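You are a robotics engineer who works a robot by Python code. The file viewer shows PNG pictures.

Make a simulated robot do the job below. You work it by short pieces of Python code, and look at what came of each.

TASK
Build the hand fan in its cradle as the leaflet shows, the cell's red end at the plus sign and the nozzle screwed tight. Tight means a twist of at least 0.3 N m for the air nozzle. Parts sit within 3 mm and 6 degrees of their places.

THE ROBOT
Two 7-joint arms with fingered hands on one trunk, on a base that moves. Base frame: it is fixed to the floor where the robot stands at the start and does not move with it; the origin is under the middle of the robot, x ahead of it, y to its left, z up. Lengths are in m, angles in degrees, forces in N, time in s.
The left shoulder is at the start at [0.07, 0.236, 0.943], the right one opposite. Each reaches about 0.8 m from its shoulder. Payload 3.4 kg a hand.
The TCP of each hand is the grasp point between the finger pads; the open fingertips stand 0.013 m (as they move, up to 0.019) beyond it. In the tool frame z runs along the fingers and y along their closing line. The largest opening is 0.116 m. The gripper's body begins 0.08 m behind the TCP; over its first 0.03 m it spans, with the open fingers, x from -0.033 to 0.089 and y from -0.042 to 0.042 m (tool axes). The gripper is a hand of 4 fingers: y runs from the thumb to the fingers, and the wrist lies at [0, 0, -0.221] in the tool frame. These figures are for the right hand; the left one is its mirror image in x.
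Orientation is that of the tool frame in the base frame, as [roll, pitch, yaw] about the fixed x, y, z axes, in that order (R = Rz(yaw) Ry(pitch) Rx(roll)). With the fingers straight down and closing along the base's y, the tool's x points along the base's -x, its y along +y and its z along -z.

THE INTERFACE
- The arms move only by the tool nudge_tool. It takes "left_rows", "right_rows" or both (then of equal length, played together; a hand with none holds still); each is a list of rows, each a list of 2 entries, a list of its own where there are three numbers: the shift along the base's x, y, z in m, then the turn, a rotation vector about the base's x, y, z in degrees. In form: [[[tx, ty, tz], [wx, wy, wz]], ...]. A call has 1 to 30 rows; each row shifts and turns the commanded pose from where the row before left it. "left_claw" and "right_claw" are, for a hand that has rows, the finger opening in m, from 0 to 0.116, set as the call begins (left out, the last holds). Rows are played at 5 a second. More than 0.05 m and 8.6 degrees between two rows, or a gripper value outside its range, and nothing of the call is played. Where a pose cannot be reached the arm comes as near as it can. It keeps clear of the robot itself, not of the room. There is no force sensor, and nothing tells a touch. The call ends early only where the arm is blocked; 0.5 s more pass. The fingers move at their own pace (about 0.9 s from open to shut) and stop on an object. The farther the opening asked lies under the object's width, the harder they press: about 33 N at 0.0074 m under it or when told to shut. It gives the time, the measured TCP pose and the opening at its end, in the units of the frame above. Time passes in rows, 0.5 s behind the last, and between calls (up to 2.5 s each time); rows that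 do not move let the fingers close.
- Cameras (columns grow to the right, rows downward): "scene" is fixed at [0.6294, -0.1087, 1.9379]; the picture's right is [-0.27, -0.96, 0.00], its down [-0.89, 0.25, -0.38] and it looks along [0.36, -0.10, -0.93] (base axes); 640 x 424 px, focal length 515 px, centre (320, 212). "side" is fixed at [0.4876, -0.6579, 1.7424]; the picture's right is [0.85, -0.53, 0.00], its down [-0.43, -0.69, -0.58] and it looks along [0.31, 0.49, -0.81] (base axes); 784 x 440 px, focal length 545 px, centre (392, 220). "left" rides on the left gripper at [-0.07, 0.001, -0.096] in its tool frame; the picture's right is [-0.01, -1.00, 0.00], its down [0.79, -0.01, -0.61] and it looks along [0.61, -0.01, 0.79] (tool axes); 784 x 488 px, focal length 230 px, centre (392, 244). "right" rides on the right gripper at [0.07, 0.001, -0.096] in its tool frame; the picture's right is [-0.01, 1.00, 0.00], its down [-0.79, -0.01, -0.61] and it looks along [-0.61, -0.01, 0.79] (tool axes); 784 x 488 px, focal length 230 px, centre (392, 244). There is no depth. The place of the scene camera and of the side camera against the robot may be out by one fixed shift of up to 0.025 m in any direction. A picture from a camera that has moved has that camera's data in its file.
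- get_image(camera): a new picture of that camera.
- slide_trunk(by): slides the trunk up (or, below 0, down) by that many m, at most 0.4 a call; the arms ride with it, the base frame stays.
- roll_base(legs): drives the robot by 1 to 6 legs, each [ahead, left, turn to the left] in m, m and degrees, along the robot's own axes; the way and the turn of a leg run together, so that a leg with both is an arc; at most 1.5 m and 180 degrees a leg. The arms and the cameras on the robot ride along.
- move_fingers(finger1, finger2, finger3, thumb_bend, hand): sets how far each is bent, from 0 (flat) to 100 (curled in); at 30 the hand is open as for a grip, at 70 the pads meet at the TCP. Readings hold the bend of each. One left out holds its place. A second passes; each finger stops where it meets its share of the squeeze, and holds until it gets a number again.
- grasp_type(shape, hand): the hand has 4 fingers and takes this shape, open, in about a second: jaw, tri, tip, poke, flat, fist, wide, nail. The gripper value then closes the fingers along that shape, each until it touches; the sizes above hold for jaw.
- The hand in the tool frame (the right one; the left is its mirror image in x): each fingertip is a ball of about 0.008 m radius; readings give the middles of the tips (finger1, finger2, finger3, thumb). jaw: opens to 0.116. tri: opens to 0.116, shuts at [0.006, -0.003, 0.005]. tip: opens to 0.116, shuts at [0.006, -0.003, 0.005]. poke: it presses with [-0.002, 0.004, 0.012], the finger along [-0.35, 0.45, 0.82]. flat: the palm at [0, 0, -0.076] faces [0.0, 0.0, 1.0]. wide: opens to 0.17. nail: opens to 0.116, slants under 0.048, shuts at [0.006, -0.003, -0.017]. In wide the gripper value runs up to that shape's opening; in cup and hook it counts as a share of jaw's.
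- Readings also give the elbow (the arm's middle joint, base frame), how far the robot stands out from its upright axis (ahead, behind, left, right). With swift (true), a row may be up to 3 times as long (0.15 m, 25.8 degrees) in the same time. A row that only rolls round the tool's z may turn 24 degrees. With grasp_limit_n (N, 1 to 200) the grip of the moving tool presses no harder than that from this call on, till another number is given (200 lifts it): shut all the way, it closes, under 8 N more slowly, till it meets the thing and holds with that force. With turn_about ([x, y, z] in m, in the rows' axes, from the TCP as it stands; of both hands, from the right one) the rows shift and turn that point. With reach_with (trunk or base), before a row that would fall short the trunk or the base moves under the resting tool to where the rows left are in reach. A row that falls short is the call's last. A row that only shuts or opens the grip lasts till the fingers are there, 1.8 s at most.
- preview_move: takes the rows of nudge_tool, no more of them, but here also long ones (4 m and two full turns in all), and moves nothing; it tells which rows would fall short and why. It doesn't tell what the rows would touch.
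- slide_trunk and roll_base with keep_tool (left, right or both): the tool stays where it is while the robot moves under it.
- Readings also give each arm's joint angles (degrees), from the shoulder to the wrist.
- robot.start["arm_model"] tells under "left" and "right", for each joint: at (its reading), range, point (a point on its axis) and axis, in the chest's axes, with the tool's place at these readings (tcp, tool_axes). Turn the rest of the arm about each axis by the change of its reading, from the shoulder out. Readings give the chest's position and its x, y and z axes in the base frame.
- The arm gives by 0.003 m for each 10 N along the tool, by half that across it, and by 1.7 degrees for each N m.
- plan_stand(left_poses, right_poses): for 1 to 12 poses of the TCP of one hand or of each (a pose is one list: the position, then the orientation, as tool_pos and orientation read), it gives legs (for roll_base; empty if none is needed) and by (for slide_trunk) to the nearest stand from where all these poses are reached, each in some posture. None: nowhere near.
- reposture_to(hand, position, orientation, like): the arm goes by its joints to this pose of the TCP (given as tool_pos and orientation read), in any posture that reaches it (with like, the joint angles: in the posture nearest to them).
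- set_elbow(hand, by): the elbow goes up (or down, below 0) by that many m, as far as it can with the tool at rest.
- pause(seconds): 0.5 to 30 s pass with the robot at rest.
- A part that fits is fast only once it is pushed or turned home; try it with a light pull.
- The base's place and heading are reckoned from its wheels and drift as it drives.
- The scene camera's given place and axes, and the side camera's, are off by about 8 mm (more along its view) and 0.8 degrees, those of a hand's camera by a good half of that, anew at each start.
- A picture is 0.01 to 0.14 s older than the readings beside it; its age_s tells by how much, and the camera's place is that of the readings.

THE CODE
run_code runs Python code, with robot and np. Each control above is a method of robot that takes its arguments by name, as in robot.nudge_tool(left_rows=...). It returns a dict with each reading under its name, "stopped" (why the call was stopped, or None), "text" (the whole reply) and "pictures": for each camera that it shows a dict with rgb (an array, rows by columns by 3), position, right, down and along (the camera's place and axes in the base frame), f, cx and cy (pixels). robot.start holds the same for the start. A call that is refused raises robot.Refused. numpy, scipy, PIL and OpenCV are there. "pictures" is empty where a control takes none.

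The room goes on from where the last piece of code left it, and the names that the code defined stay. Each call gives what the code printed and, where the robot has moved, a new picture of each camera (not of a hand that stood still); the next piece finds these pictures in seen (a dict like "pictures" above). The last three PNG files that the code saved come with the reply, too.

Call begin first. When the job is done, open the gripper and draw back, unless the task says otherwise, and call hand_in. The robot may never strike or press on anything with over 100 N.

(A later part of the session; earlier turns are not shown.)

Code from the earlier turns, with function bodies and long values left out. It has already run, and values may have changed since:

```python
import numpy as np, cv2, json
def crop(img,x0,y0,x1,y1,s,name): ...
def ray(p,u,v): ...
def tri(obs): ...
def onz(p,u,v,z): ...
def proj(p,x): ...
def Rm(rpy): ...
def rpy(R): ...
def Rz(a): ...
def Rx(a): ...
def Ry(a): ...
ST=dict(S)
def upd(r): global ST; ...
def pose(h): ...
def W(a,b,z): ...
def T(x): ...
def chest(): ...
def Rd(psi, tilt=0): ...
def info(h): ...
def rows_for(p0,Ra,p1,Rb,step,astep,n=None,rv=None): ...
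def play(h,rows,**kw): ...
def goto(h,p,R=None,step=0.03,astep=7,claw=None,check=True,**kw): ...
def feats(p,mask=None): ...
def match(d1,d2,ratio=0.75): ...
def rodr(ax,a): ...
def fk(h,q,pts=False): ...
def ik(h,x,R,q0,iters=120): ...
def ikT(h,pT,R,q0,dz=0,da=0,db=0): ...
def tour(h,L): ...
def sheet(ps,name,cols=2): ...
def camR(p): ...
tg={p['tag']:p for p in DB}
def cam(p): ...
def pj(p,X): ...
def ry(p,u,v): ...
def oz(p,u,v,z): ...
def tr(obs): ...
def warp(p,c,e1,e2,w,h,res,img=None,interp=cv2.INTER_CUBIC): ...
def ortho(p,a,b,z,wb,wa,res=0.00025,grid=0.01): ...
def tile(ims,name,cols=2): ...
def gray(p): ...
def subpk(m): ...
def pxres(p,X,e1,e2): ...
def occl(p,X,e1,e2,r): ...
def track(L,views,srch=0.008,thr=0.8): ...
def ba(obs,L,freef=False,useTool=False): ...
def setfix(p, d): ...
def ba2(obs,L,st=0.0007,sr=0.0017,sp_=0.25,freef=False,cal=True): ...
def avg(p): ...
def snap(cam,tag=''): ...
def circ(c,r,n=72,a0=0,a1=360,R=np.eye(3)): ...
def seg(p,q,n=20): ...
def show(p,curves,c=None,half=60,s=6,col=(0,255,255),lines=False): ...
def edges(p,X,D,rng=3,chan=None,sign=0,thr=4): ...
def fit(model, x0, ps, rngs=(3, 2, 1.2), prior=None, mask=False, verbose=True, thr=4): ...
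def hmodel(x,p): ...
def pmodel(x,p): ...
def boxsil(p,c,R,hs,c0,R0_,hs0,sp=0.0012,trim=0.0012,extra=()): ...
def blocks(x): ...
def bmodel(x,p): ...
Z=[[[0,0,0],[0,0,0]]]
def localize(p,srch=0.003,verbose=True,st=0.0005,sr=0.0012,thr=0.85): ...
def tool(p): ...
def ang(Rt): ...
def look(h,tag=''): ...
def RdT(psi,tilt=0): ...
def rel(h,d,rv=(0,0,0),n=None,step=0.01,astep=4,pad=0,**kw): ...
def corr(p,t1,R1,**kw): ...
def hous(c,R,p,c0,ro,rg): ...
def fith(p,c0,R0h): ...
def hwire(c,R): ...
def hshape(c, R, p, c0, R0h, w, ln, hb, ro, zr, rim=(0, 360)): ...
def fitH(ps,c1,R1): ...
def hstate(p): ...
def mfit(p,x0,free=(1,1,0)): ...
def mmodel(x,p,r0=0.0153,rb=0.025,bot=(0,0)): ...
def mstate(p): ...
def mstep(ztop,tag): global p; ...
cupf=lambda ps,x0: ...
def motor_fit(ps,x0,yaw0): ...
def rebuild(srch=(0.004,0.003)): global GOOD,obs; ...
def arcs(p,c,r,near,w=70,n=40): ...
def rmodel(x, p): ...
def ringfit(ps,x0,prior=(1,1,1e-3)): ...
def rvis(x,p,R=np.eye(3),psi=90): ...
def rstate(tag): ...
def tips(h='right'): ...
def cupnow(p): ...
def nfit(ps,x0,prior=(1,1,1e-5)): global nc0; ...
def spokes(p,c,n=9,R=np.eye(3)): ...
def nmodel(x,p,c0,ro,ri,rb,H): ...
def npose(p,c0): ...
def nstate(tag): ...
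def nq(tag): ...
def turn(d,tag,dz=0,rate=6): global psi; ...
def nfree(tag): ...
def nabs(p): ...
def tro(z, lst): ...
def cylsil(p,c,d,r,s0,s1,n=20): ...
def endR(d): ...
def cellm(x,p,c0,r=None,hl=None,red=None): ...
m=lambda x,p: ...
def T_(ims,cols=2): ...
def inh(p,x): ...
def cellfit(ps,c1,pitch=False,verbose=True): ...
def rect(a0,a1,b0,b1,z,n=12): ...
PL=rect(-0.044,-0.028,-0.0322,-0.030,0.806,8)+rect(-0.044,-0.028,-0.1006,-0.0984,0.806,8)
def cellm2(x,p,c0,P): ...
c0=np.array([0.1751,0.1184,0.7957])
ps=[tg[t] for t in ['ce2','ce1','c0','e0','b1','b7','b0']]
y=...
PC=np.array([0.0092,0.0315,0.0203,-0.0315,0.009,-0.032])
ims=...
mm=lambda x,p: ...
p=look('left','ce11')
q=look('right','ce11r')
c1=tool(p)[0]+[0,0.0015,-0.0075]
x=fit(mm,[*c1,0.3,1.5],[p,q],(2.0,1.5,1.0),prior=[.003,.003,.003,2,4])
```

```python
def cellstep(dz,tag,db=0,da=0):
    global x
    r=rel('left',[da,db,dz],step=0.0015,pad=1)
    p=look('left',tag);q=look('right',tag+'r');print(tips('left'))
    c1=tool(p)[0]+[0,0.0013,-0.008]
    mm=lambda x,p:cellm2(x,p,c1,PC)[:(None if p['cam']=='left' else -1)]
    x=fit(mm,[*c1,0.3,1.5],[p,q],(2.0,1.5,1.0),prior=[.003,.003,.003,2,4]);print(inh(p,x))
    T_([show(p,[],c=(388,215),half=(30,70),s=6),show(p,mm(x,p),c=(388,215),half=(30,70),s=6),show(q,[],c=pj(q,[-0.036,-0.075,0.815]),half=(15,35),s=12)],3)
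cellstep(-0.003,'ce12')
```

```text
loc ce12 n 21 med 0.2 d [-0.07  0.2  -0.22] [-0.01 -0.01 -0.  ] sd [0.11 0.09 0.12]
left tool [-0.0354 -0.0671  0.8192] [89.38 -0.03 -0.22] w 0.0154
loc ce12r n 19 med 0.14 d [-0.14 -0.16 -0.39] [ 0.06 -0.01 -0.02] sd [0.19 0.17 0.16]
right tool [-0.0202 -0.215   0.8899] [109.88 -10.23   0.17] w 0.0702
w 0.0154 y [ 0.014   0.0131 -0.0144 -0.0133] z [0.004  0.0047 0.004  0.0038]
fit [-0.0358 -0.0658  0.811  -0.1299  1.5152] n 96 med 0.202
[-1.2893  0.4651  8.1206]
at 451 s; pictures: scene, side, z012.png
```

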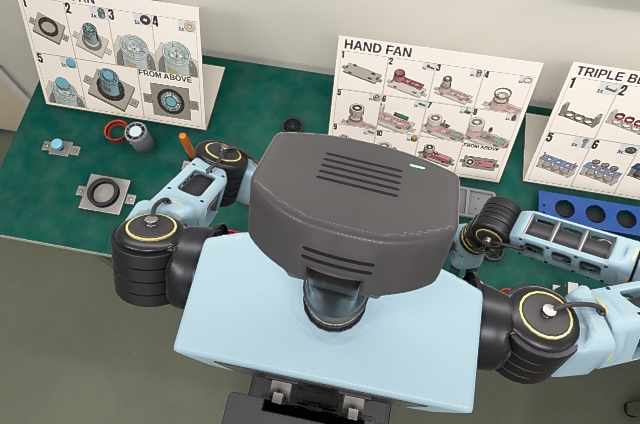

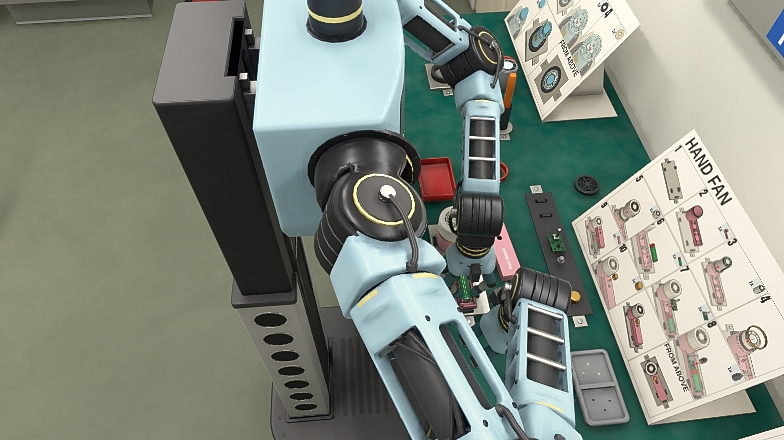

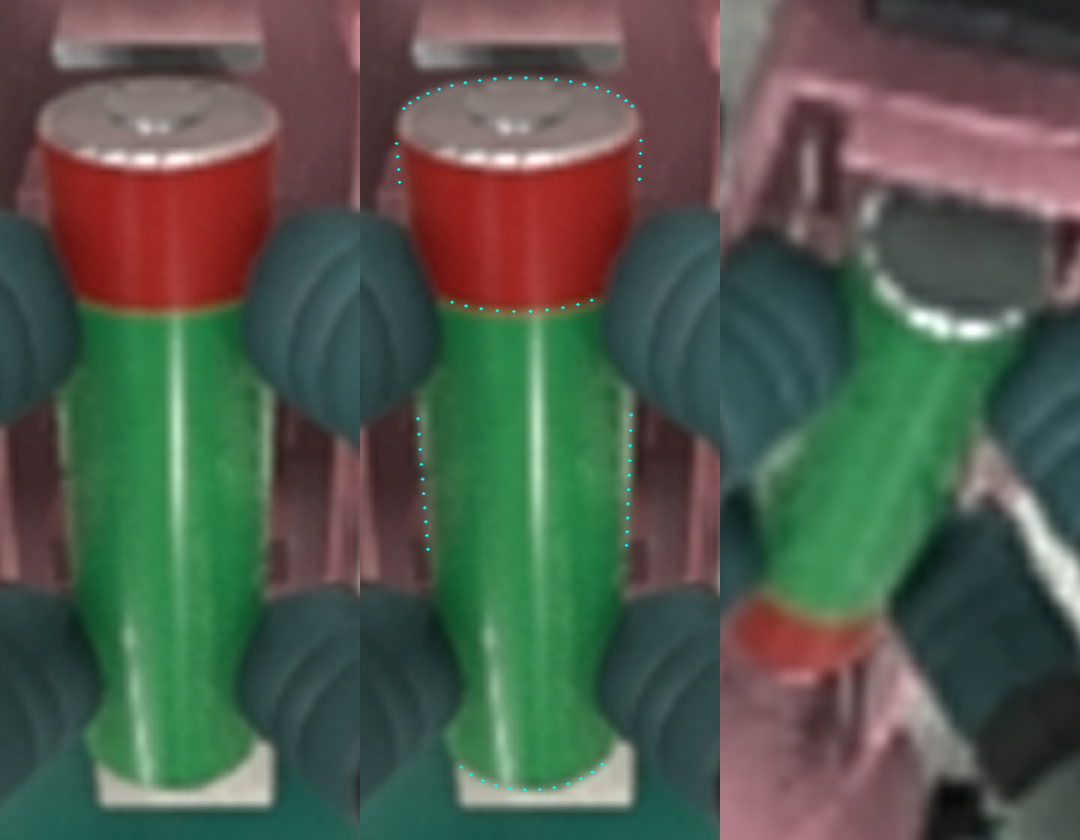

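```python
cellstep(-0.0035,'ce13')
cellstep(-0.003,'ce14')
```

```text
loc ce13 n 20 med 0.17 d [-0.61 -0.48  0.33] [-0.01  0.05  0.  ] sd [0.11 0.09 0.1 ]
left tool [-0.0358 -0.0671  0.8175] [89.38  0.03 -0.26] w 0.0133
loc ce13r n 20 med 0.12 d [-0.14 -0.24 -0.29] [0.06 0.   0.  ] sd [0.18 0.16 0.16]
right tool [-0.0202 -0.2149  0.89  ] [109.9  -10.23   0.19] w 0.0702
w 0.0133 y [ 0.0112  0.0106 -0.0111 -0.0105] z [0.0035 0.0032 0.0036 0.0023]
fit [-0.036  -0.0656  0.8085 -0.1033 -6.5269] n 70 med 0.229
[-1.5443  0.2337  8.9774]
loc ce14 n 20 med 0.17 d [-0.24  0.2   0.66] [0.03 0.03 0.02] sd [0.1  0.08 0.11]
left tool [-0.0359 -0.0672  0.815 ] [89.38  0.03 -0.26] w 0.0135
loc ce14r n 20 med 0.13 d [-0.26 -0.24 -0.31] [ 0.06 -0.   -0.01] sd [0.18 0.16 0.16]
right tool [-0.0203 -0.2149  0.8899] [109.89 -10.23   0.18] w 0.0702
w 0.0135 y [ 0.0112  0.0106 -0.0111 -0.0105] z [0.0035 0.0032 0.0036 0.0023]
fit [-0.036  -0.0662  0.8044  0.1804 -0.8332] n 80 med 0.236
[-1.0605  0.1983 10.5373]
at 453 s; pictures: scene, left, side, z013.png, z014.png
```

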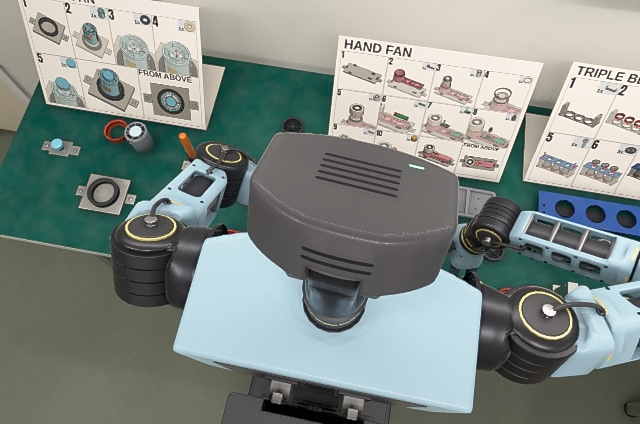

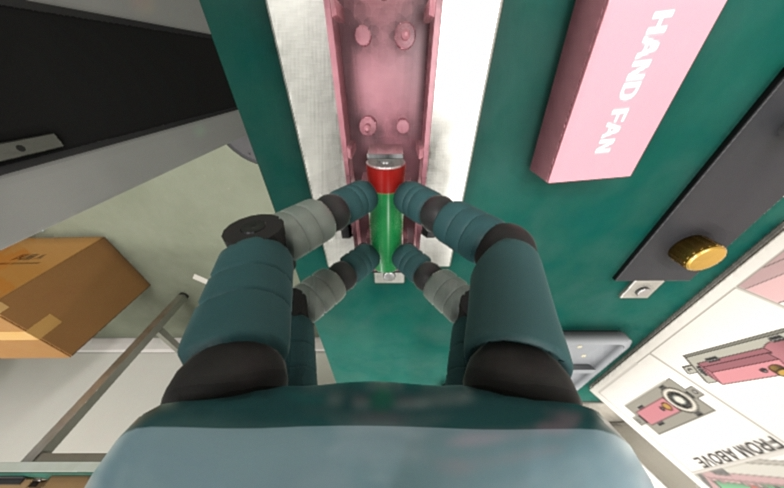

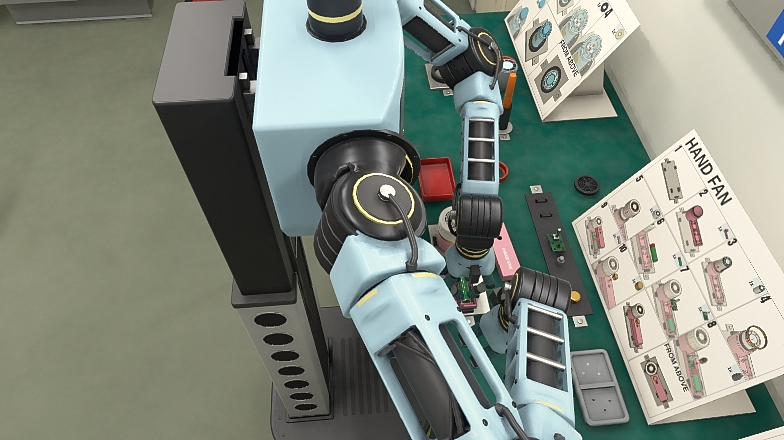

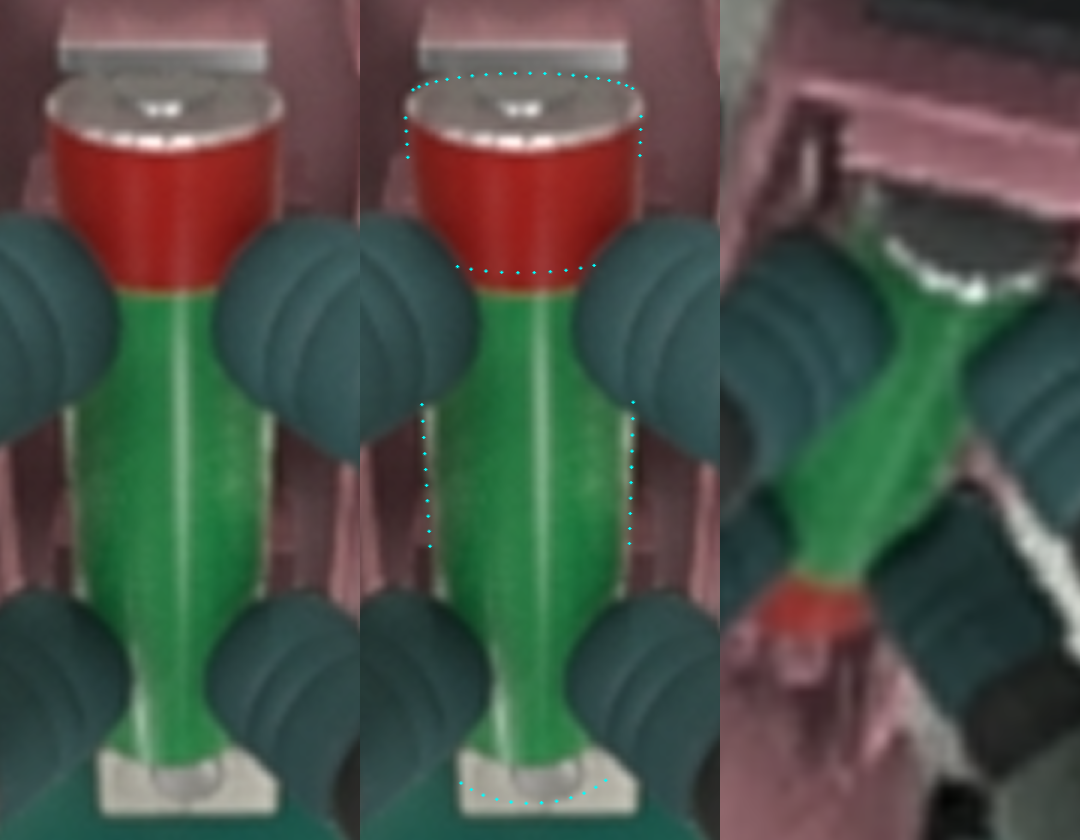

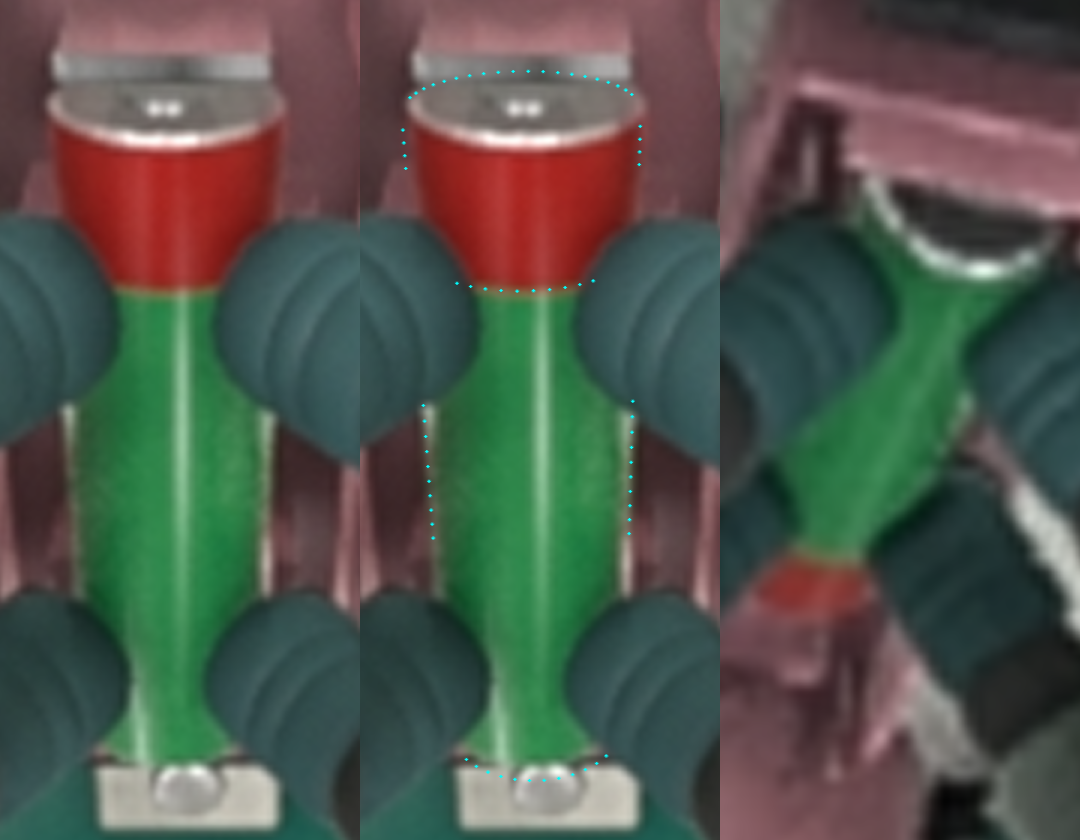

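```python
cellstep(-0.002,'ce15')
cellstep(-0.002,'ce16')
```

```text
loc ce15 n 18 med 0.15 d [-0.07 -0.2   0.8 ] [0.01 0.04 0.01] sd [0.11 0.08 0.11]
left tool [-0.0362 -0.0673  0.8143] [89.38 -0.05 -0.26] w 0.0136
loc ce15r n 19 med 0.11 d [-0.12 -0.26 -0.32] [ 0.07  0.   -0.  ] sd [0.19 0.16 0.16]
right tool [-0.0204 -0.2148  0.8901] [109.89 -10.23   0.17] w 0.0702
w 0.0136 y [ 0.0112  0.0106 -0.0111 -0.012 ] z [0.0035 0.0032 0.0036 0.0033]
fit [-0.0361 -0.0664  0.8039  0.2136 -1.5669] n 84 med 0.274
[-0.8557  0.038  10.3583]
loc ce16 n 20 med 0.16 d [-0.15  0.13 -0.05] [ 0.03  0.04 -0.01] sd [0.11 0.08 0.12]
left tool [-0.0359 -0.0674  0.814 ] [89.4  -0.19 -0.27] w 0.0138
loc ce16r n 19 med 0.14 d [-0.52 -0.14 -0.66] [ 0.07 -0.01 -0.02] sd [0.19 0.16 0.16]
right tool [-0.0205 -0.2148  0.8901] [109.91 -10.25   0.19] w 0.0702
w 0.0138 y [ 0.0112  0.0106 -0.0111 -0.0107] z [0.0035 0.0032 0.0036 0.0025]
fit [-0.0361 -0.0662  0.8035  0.0517 -0.1516] n 79 med 0.27
[-1.1549  0.2243 10.4464]
at 454 s; pictures: scene, side, z015.png, z016.png
```

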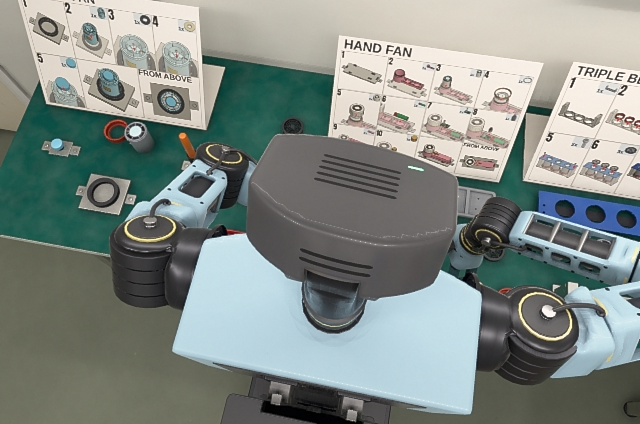

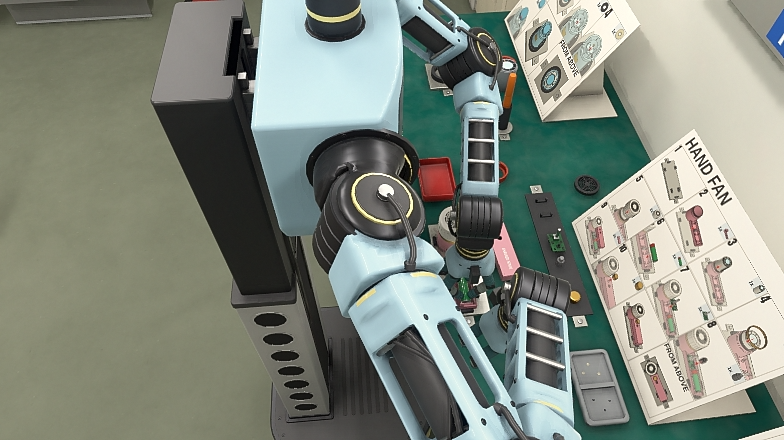

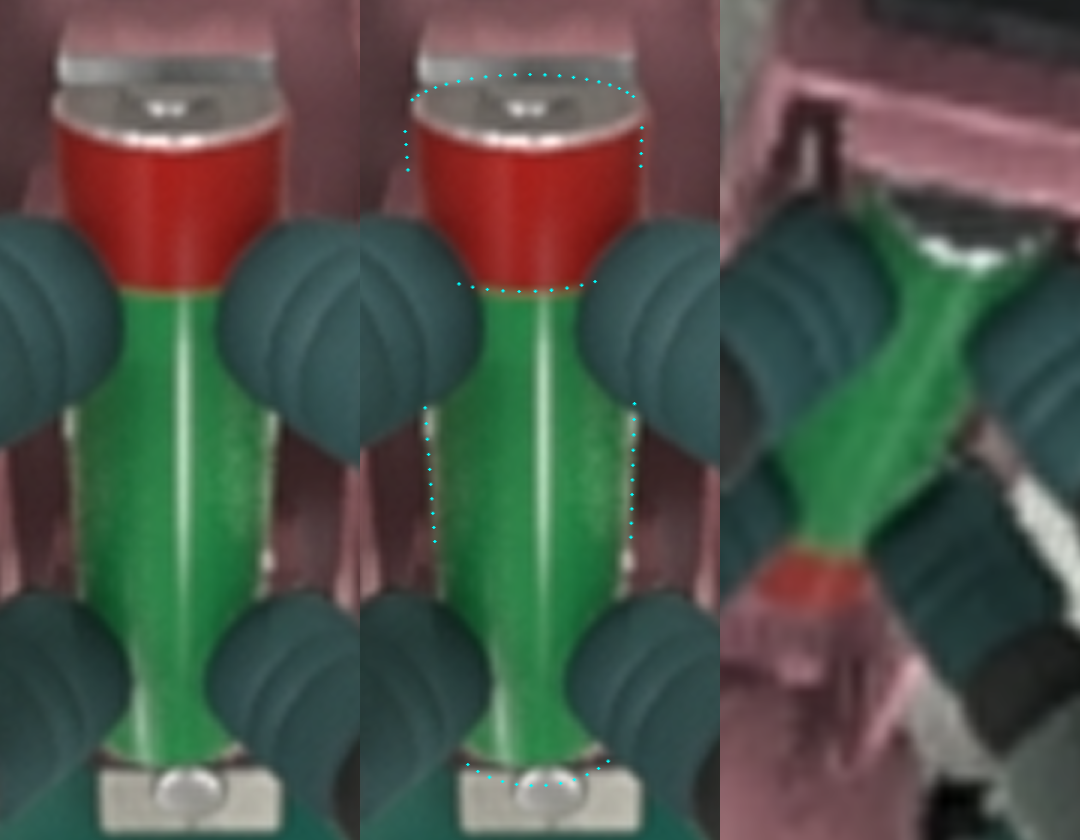

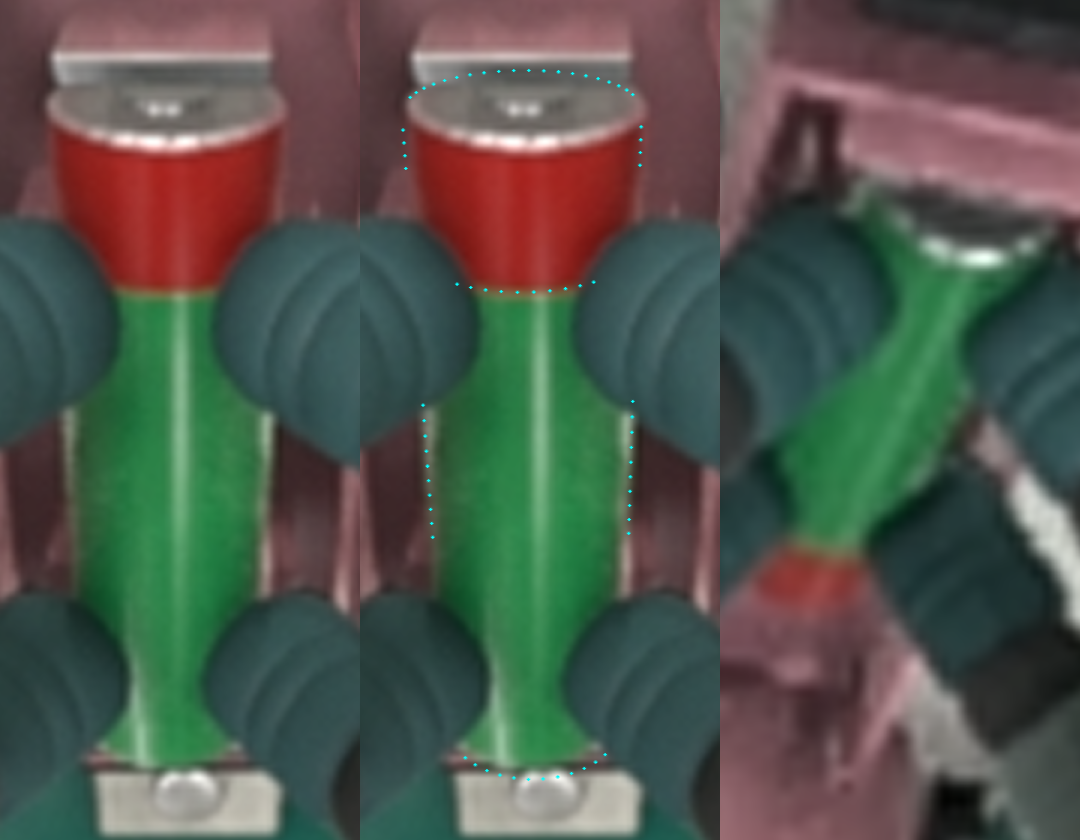

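```python
r=rel('left',[0,0,0.0065],step=0.002,pad=1)
r=play('left',Z*2,left_claw=0.032)
r=rel('left',[0,0,0.012],step=0.004,pad=1)
p=look('left','ce17');q=look('right','ce17r')
r=goto('left',W(-0.036,-0.085,0.835),Rd(89.8,0),claw=0.045)
p2=look('left','ce18')
c1=np.array([-0.036,-0.0655,0.8015])
def cellm3(x,p,c0,P):
    r,s1,s2,s3,rf,s4=P
    c=np.array(x[:3]);d=Rz(x[3])@Rx(x[4])@[0,1.,0];R=endR(d);R0=endR(np.array([0,1.,0]))
    o=cam(p)[0]-c0;a=np.degrees(np.arctan2(o@R0[:,1],o@R0[:,0]))
    out=cylsil(p,c,d,r,-0.028,0.029,24)
    out+=[circ(c+d*s2,r,14,a-55,a+55,R)]
    if o[1]>0: out+=[circ(c+d*s3,r,12,a-50,a+50,R)]
    return out
mm=lambda x,p:cellm3(x,p,c1,PC)
x=fit(mm,[*c1,0,0],[p,q,p2],(2.0,1.5,1.0),prior=[.003,.003,.003,2,2])
T_([show(p,mm(x,p),c=c1,half=(35,70),s=6),show(p2,mm(x,p2),c=c1,half=(35,70),s=6),show(q,mm(x,q),c=c1,half=(17.5,35),s=12)],3)
```

```text
loc ce17 n 19 med 0.13 d [-0.99  0.    0.14] [ 0.05  0.07 -0.  ] sd [0.11 0.08 0.19]
left tool [-0.0369 -0.0674  0.8268] [89.36  0.04 -0.17] w 0.0322
loc ce17r n 20 med 0.12 d [-0.16  0.4  -0.57] [ 0.03 -0.02 -0.01] sd [0.19 0.16 0.15]
right tool [-0.02   -0.2153  0.8901] [109.91 -10.3    0.22] w 0.0702
loc ce18 n 20 med 0.17 d [ 0.23 -0.04  0.15] [-0.02  0.01  0.02] sd [0.11 0.11 0.09]
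left tool [-0.037  -0.0854  0.8354] [89.88 -0.11 -0.2 ] w 0.045
fit [-0.0349 -0.066   0.8035 -0.596   0.4508] n 182 med 0.246
at 459 s; pictures: scene, left, side, z017.png
```

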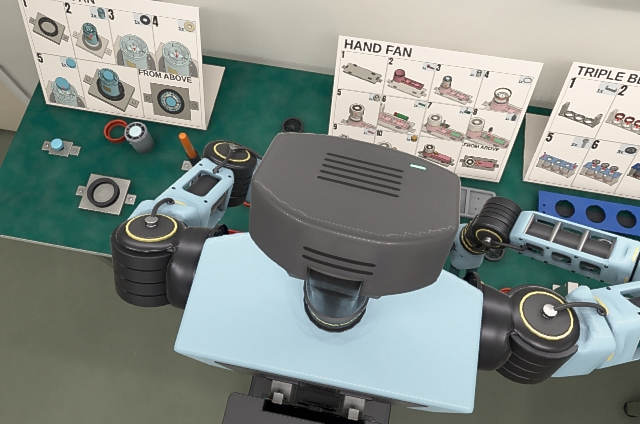

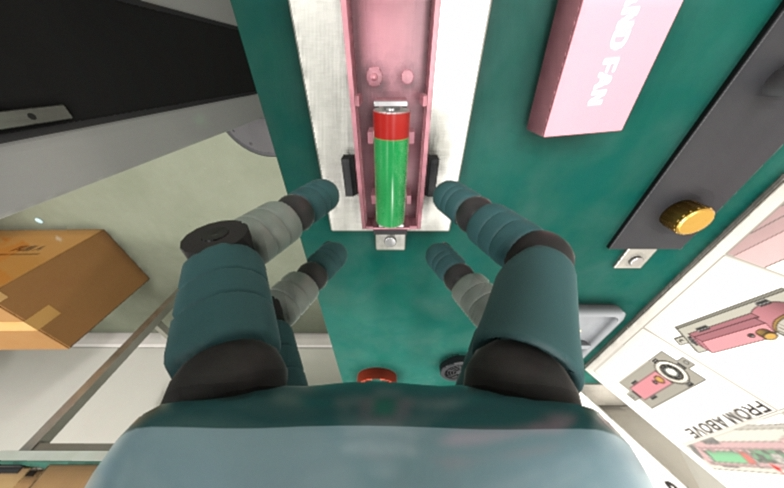

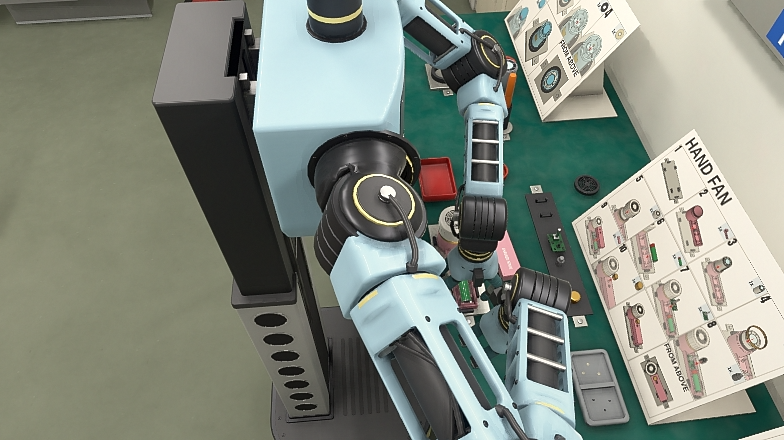

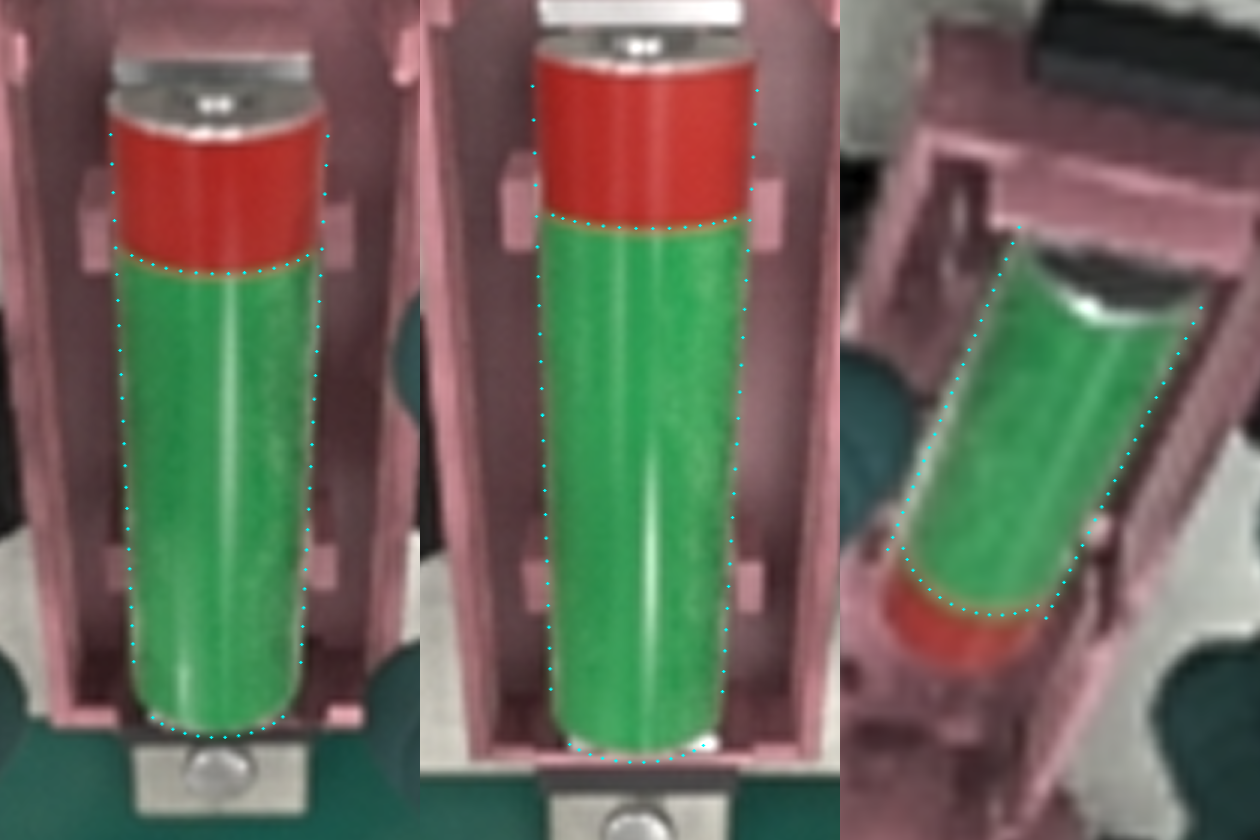

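```python
for t in ['i0','i1','i2','b0','b1','b5','b6','b7']:
    tt,R=tool(tg[t]);print(t,tg[t]['cam'],tt,ang(R).round(1))
r=goto('left',W(-0.03,-0.07,0.90),Rd(90,0));info('left')
r=goto('left',W(0.06,0.13,0.92),Rd(90,0));info('left')
T_([show(tg[t],[],c=pj(tg['ce17r'],[-0.036,-0.085,0.805]),half=(20,25),s=12) for t in ['ce14r','ce16r','ce17r']],3)
```

```text
i0 right [-0.0358 -0.0341  0.8403] [90.  -0.   0.3]
i1 right [-0.0307 -0.0597  0.8488] [135.1  -0.1   0. ]
i2 right [-0.0258 -0.0579  0.8497] [179.7   0.    0.1]
b0 right [ 0.1    -0.0494  0.8982] [90.3 -0.2 -0.2]
b1 right [ 0.1635 -0.0011  0.8652] [89.9  0.2  0.2]
b5 right [0.1708 0.0199 0.86  ] [19.8 -0.  -0.4]
b6 right [ 0.1708 -0.0975  0.8478] [30.  -0.5  0.1]
b7 right [ 0.1624 -0.0603  0.8516] [90.   0.2  0.3]
left T [-0.0286 -0.0699  0.9016] rot zyx [89.9  0.  -0.2] w 0.0451 q [55.6, 8.1, -95.4, 109.6, -125.8, 92.2, 102.9] elbowT [0.014 0.233 1.128]
left T [0.0588 0.1312 0.9159] rot zyx [89.9  0.2  0.3] w 0.0451 q [62.1, 50.5, -90.6, 124.5, -117.1, 82.0, 76.4] elbowT [-0.035  0.416  1.191]
at 462 s; pictures: scene, left, side, z018.png
```

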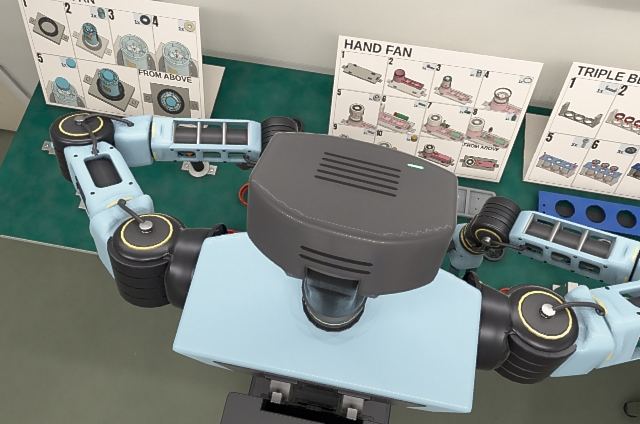

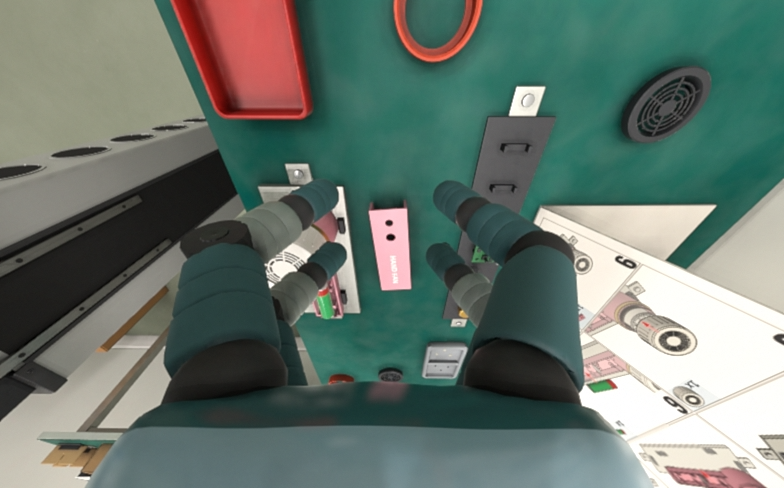

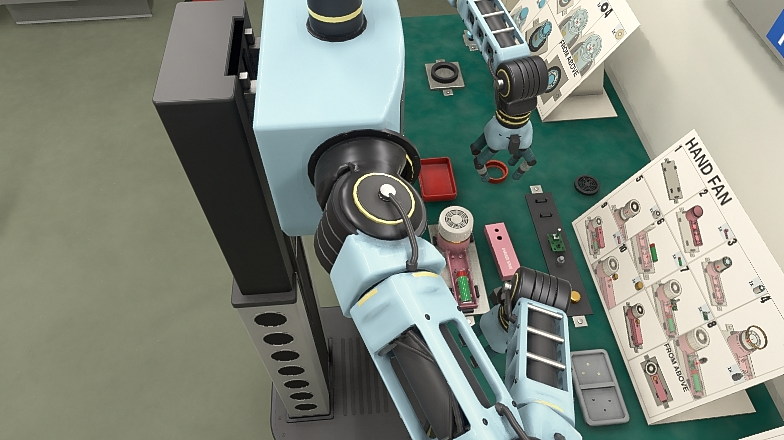

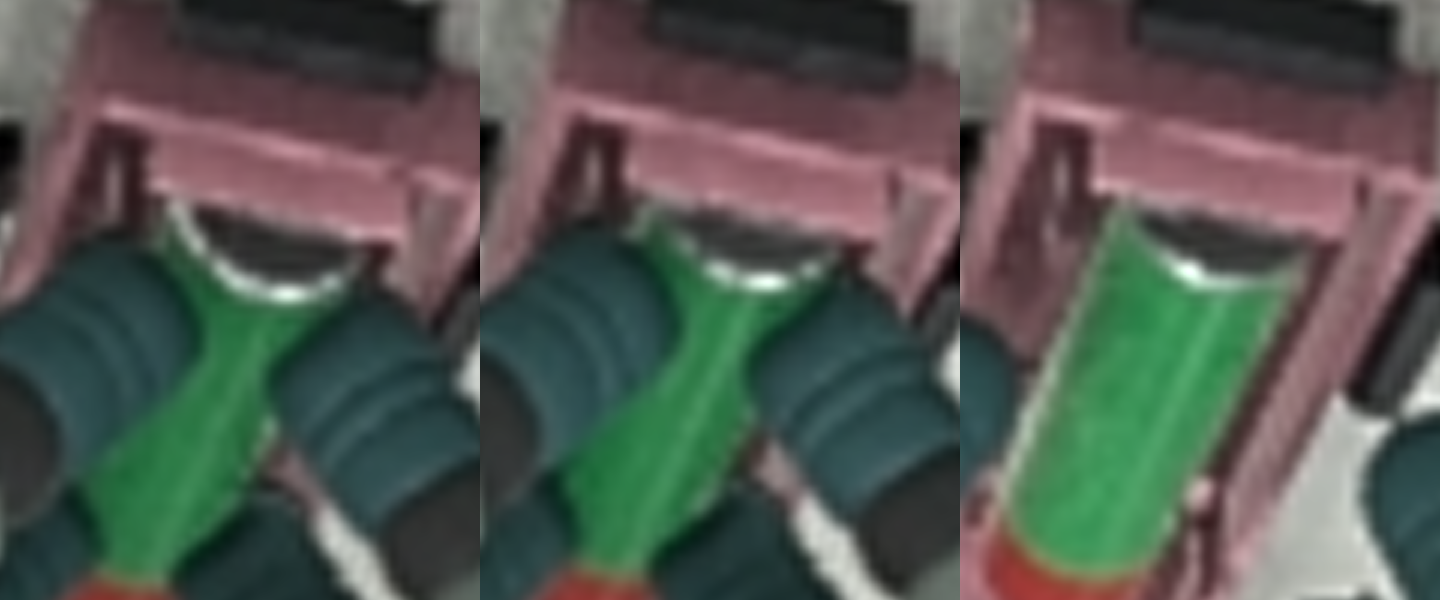

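```python
r=goto('right',W(-0.03,-0.10,0.87),Rd(110,0),claw=0.075)
for (a,b,z,psi,tag) in [(-0.036,-0.034,0.842,90,'j0'),(-0.0307,-0.0597,0.849,135,'j1'),(-0.0258,-0.058,0.85,180,'j2')]:
    r=goto('right',W(a,b,z),Rd(psi,0))
    if r is not None: look('right',tag)
ps=[tg[t] for t in ['j0','j1','j2','ce18','ce17']]
c1=np.array([-0.035,-0.066,0.802])
mm=lambda x,p:cellm3(x,p,c1,PC)[:3]
x=fit(mm,[*c1,-0.5,0],ps,(2.0,1.5,1.0),prior=[.003,.003,.003,2,2],mask=True)
T_([show(p,mm(x,p),c=c1,half=(75,75),s=3) for p in ps[:3]],3)
T_([ortho(tg[t],-0.036,-0.035,0.800,0.16,0.06,0.000125) for t in ['j0','j1','j2']],1)
```

```text
loc j0 n 8 med 0.22 d [-0.75 -0.92 -0.49] [-0.09  0.01  0.05] sd [0.11 0.14 0.12]
right tool [-0.0365 -0.0346  0.8435] [89.94  0.2   0.05] w 0.0759
loc j1 n 13 med 0.13 d [ 0.3   0.1  -0.42] [-0.01 -0.02 -0.02] sd [0.16 0.12 0.11]
right tool [-0.0317 -0.0611  0.8484] [135.07  -0.19  -0.05] w 0.0759
loc j2 n 8 med 0.18 d [-0.39 -0.67 -0.2 ] [ 0.02 -0.01  0.08] sd [0.16 0.17 0.11]
right tool [-0.0265 -0.0584  0.8494] [179.94  -0.18  -0.01] w 0.0759
fit [-0.0349 -0.066   0.8029 -0.7338  1.0336] n 288 med 0.212
at 469 s; pictures: scene, right, side, z019.png, z020.png
```

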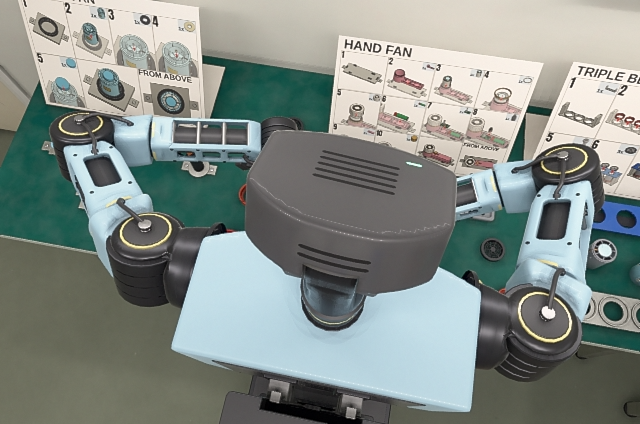

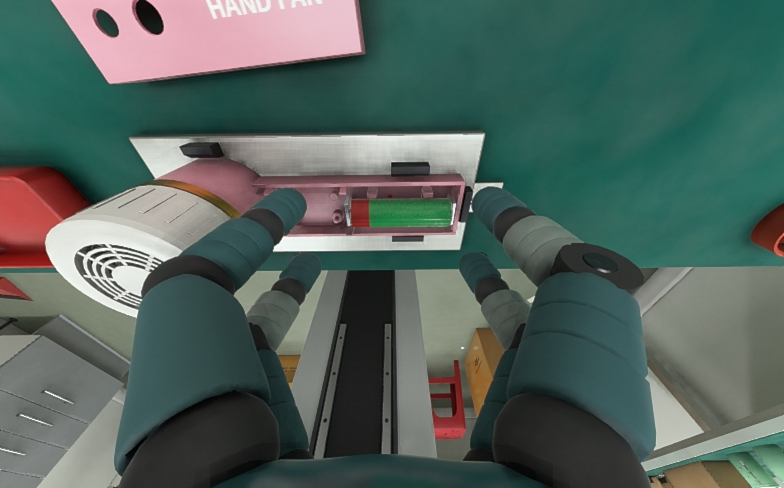

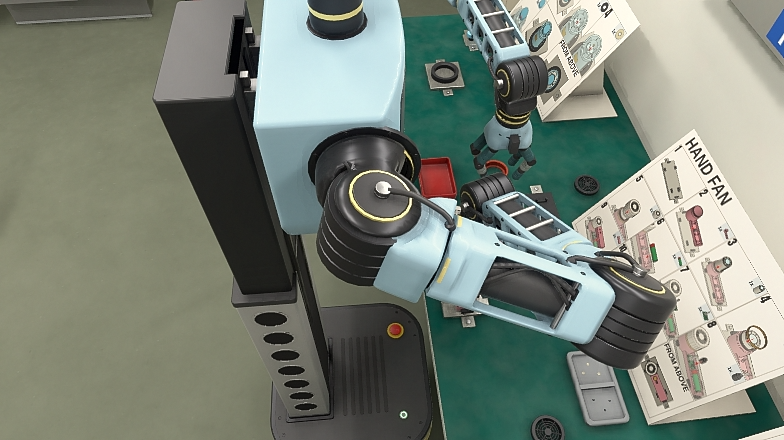

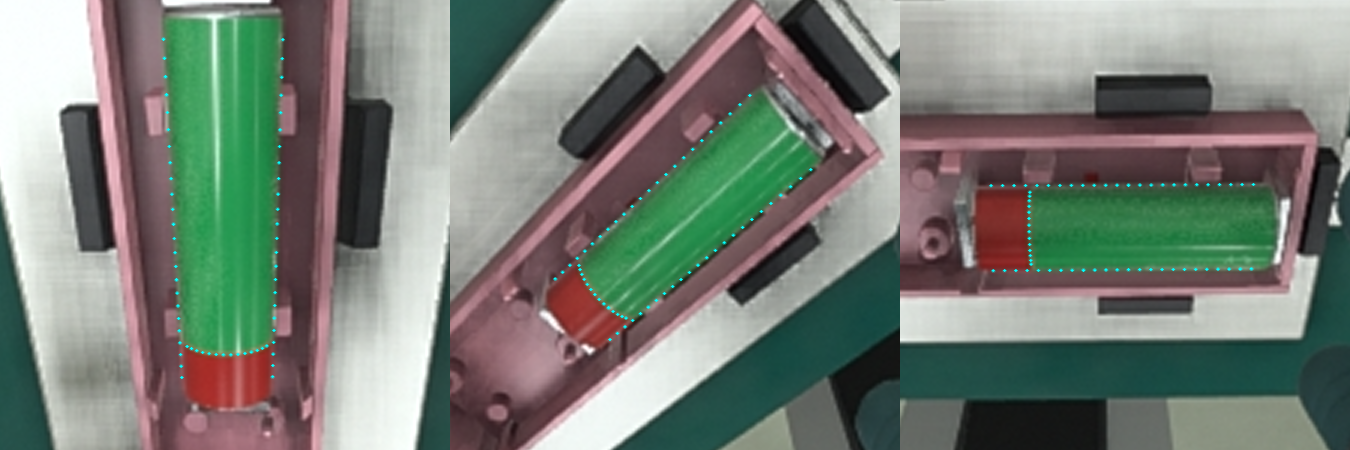

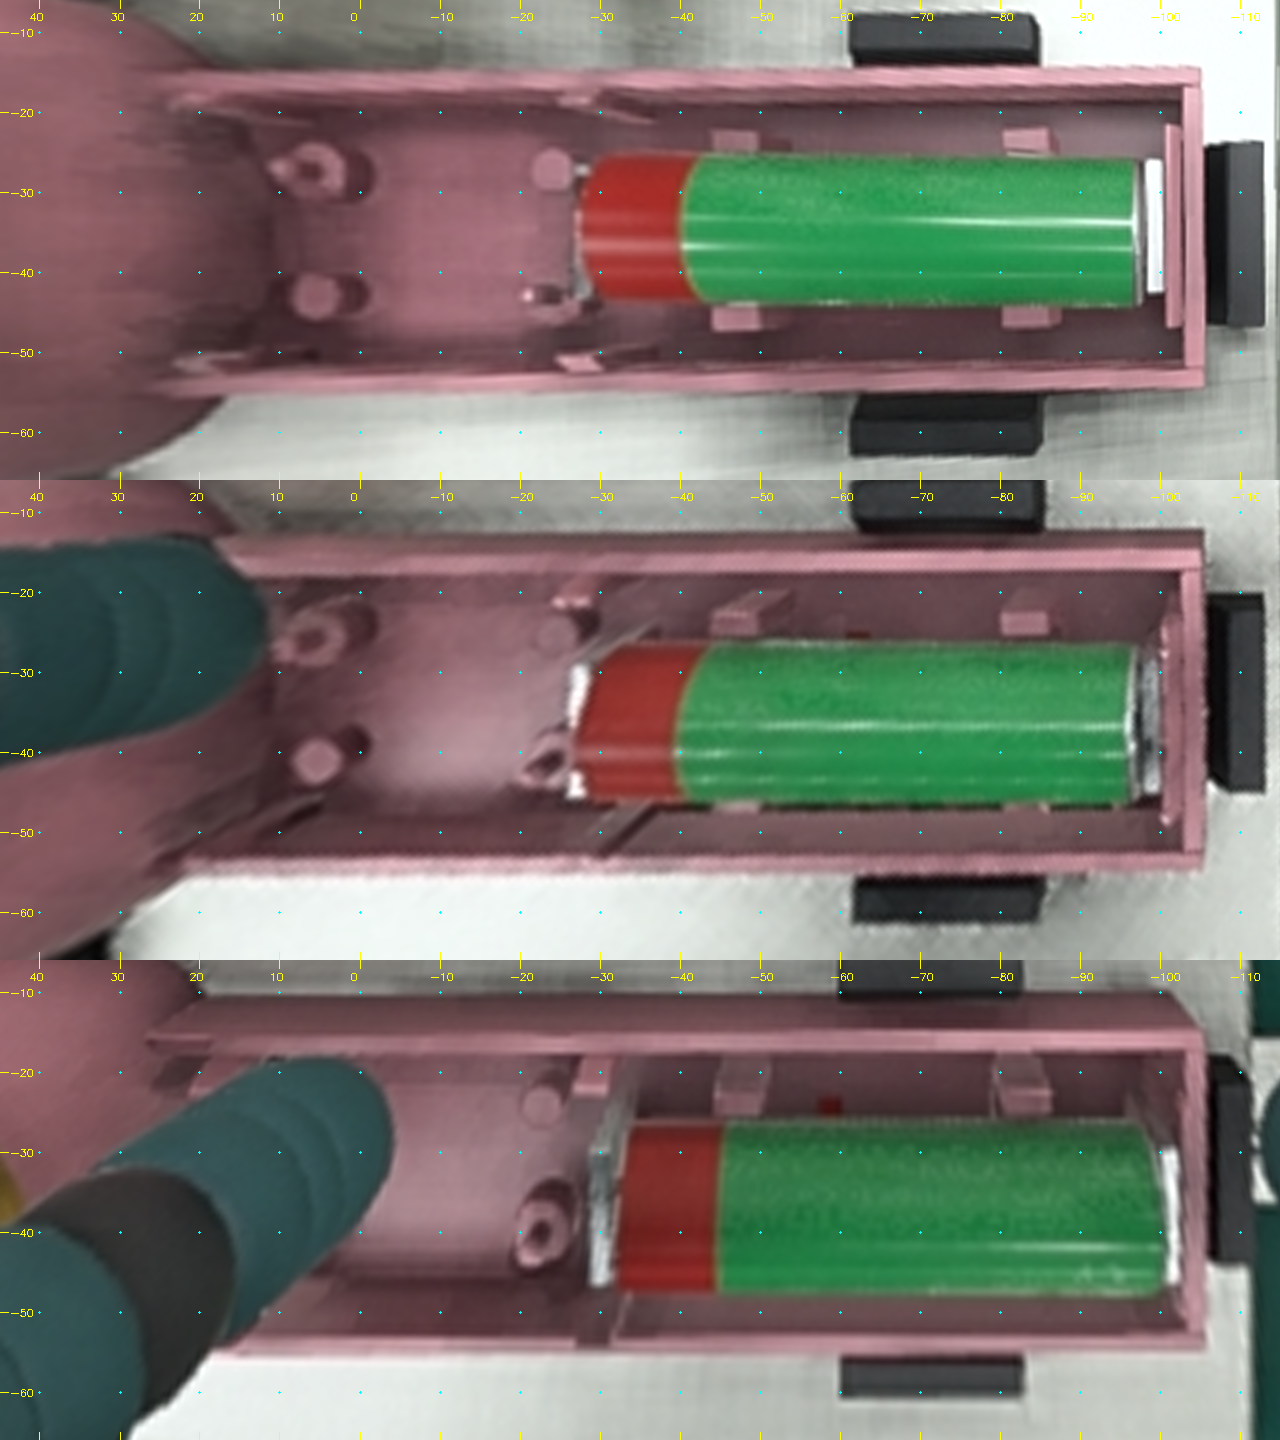

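```python
r=goto('right',W(-0.0347,-0.066,0.84),Rd(90,0))
r=play('right',Z*3,right_claw=0.0,grasp_limit_n=30)
p=look('right','j3');print(tips('right'))
r=corr(p,[-0.0347,-0.066,0.828],RdT(90),step=0.004,pad=1)
p=look('right','j4')
zc=tool(p)[0][2]
ims=[show(p,[],c=(392,215),half=(40,70),s=4)]
for i in range(6):
    r=rel('right',[0,0,-0.0025],n=1,pad=1);zc-=0.0025
    p=localize(snap('right','j5_%d'%i));t,R=tool(p);print('cmd %.4f'%zc,t,'lag %.1f'%((t[2]-zc)*1e3),ST['right_gripper_width'],r['stopped'])
    if i%2: ims.append(show(p,[],c=(392,215),half=(40,70),s=4))
    if t[2]-zc>0.0085 or r['stopped']: break
T_(ims,4)
```

```text
loc j3 n 12 med 0.1 d [-0.26 -0.34 -0.08] [-0.02 -0.05  0.11] sd [0.09 0.11 0.12]
right tool [-0.0355 -0.0651  0.8397] [90.09  0.11 -0.39] w 0.0002
w 0.0002 y [ 0.0052  0.004  -0.0051 -0.003 ] z [0.0054 0.0048 0.0028 0.0024]
loc j4 n 10 med 0.14 d [-0.38  0.67  0.46] [-0.03  0.03 -0.04] sd [0.08 0.1  0.11]
right tool [-0.0347 -0.0658  0.8282] [90.04  0.3   0.14] w 0.0002
loc j5_0 n 10 med 0.15 d [-0.57 -0.1  -0.02] [-0.07 -0.02  0.07] sd [0.09 0.1  0.1 ]
cmd 0.8257 [-0.0343 -0.0655  0.8264] lag 0.8 0.0002 None
loc j5_1 n 10 med 0.1 d [-0.32 -0.96  0.76] [-0.05 -0.07  0.01] sd [0.08 0.1  0.1 ]
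cmd 0.8232 [-0.034  -0.0658  0.8247] lag 1.5 0.0002 None
loc j5_2 n 10 med 0.16 d [ 0.03 -0.07  0.62] [-0.06 -0.04  0.07] sd [0.09 0.1  0.1 ]
cmd 0.8207 [-0.0341 -0.0658  0.8237] lag 3.0 0.0002 None
loc j5_3 n 10 med 0.15 d [0.29 0.4  0.82] [-0.02 -0.02  0.03] sd [0.09 0.1  0.1 ]
cmd 0.8182 [-0.034  -0.0656  0.8221] lag 3.9 0.0002 None
loc j5_4 n 9 med 0.15 d [0.42 0.39 0.81] [-0.05 -0.01  0.05] sd [0.09 0.1  0.1 ]
cmd 0.8157 [-0.0338 -0.0654  0.8217] lag 6.1 0.0002 None
loc j5_5 n 9 med 0.16 d [0.62 0.46 0.6 ] [-0.04 -0.03 -0.  ] sd [0.08 0.1  0.1 ]
cmd 0.8132 [-0.0337 -0.0653  0.8215] lag 8.3 0.0002 None
at 481 s; pictures: scene, right, side, z021.png
```

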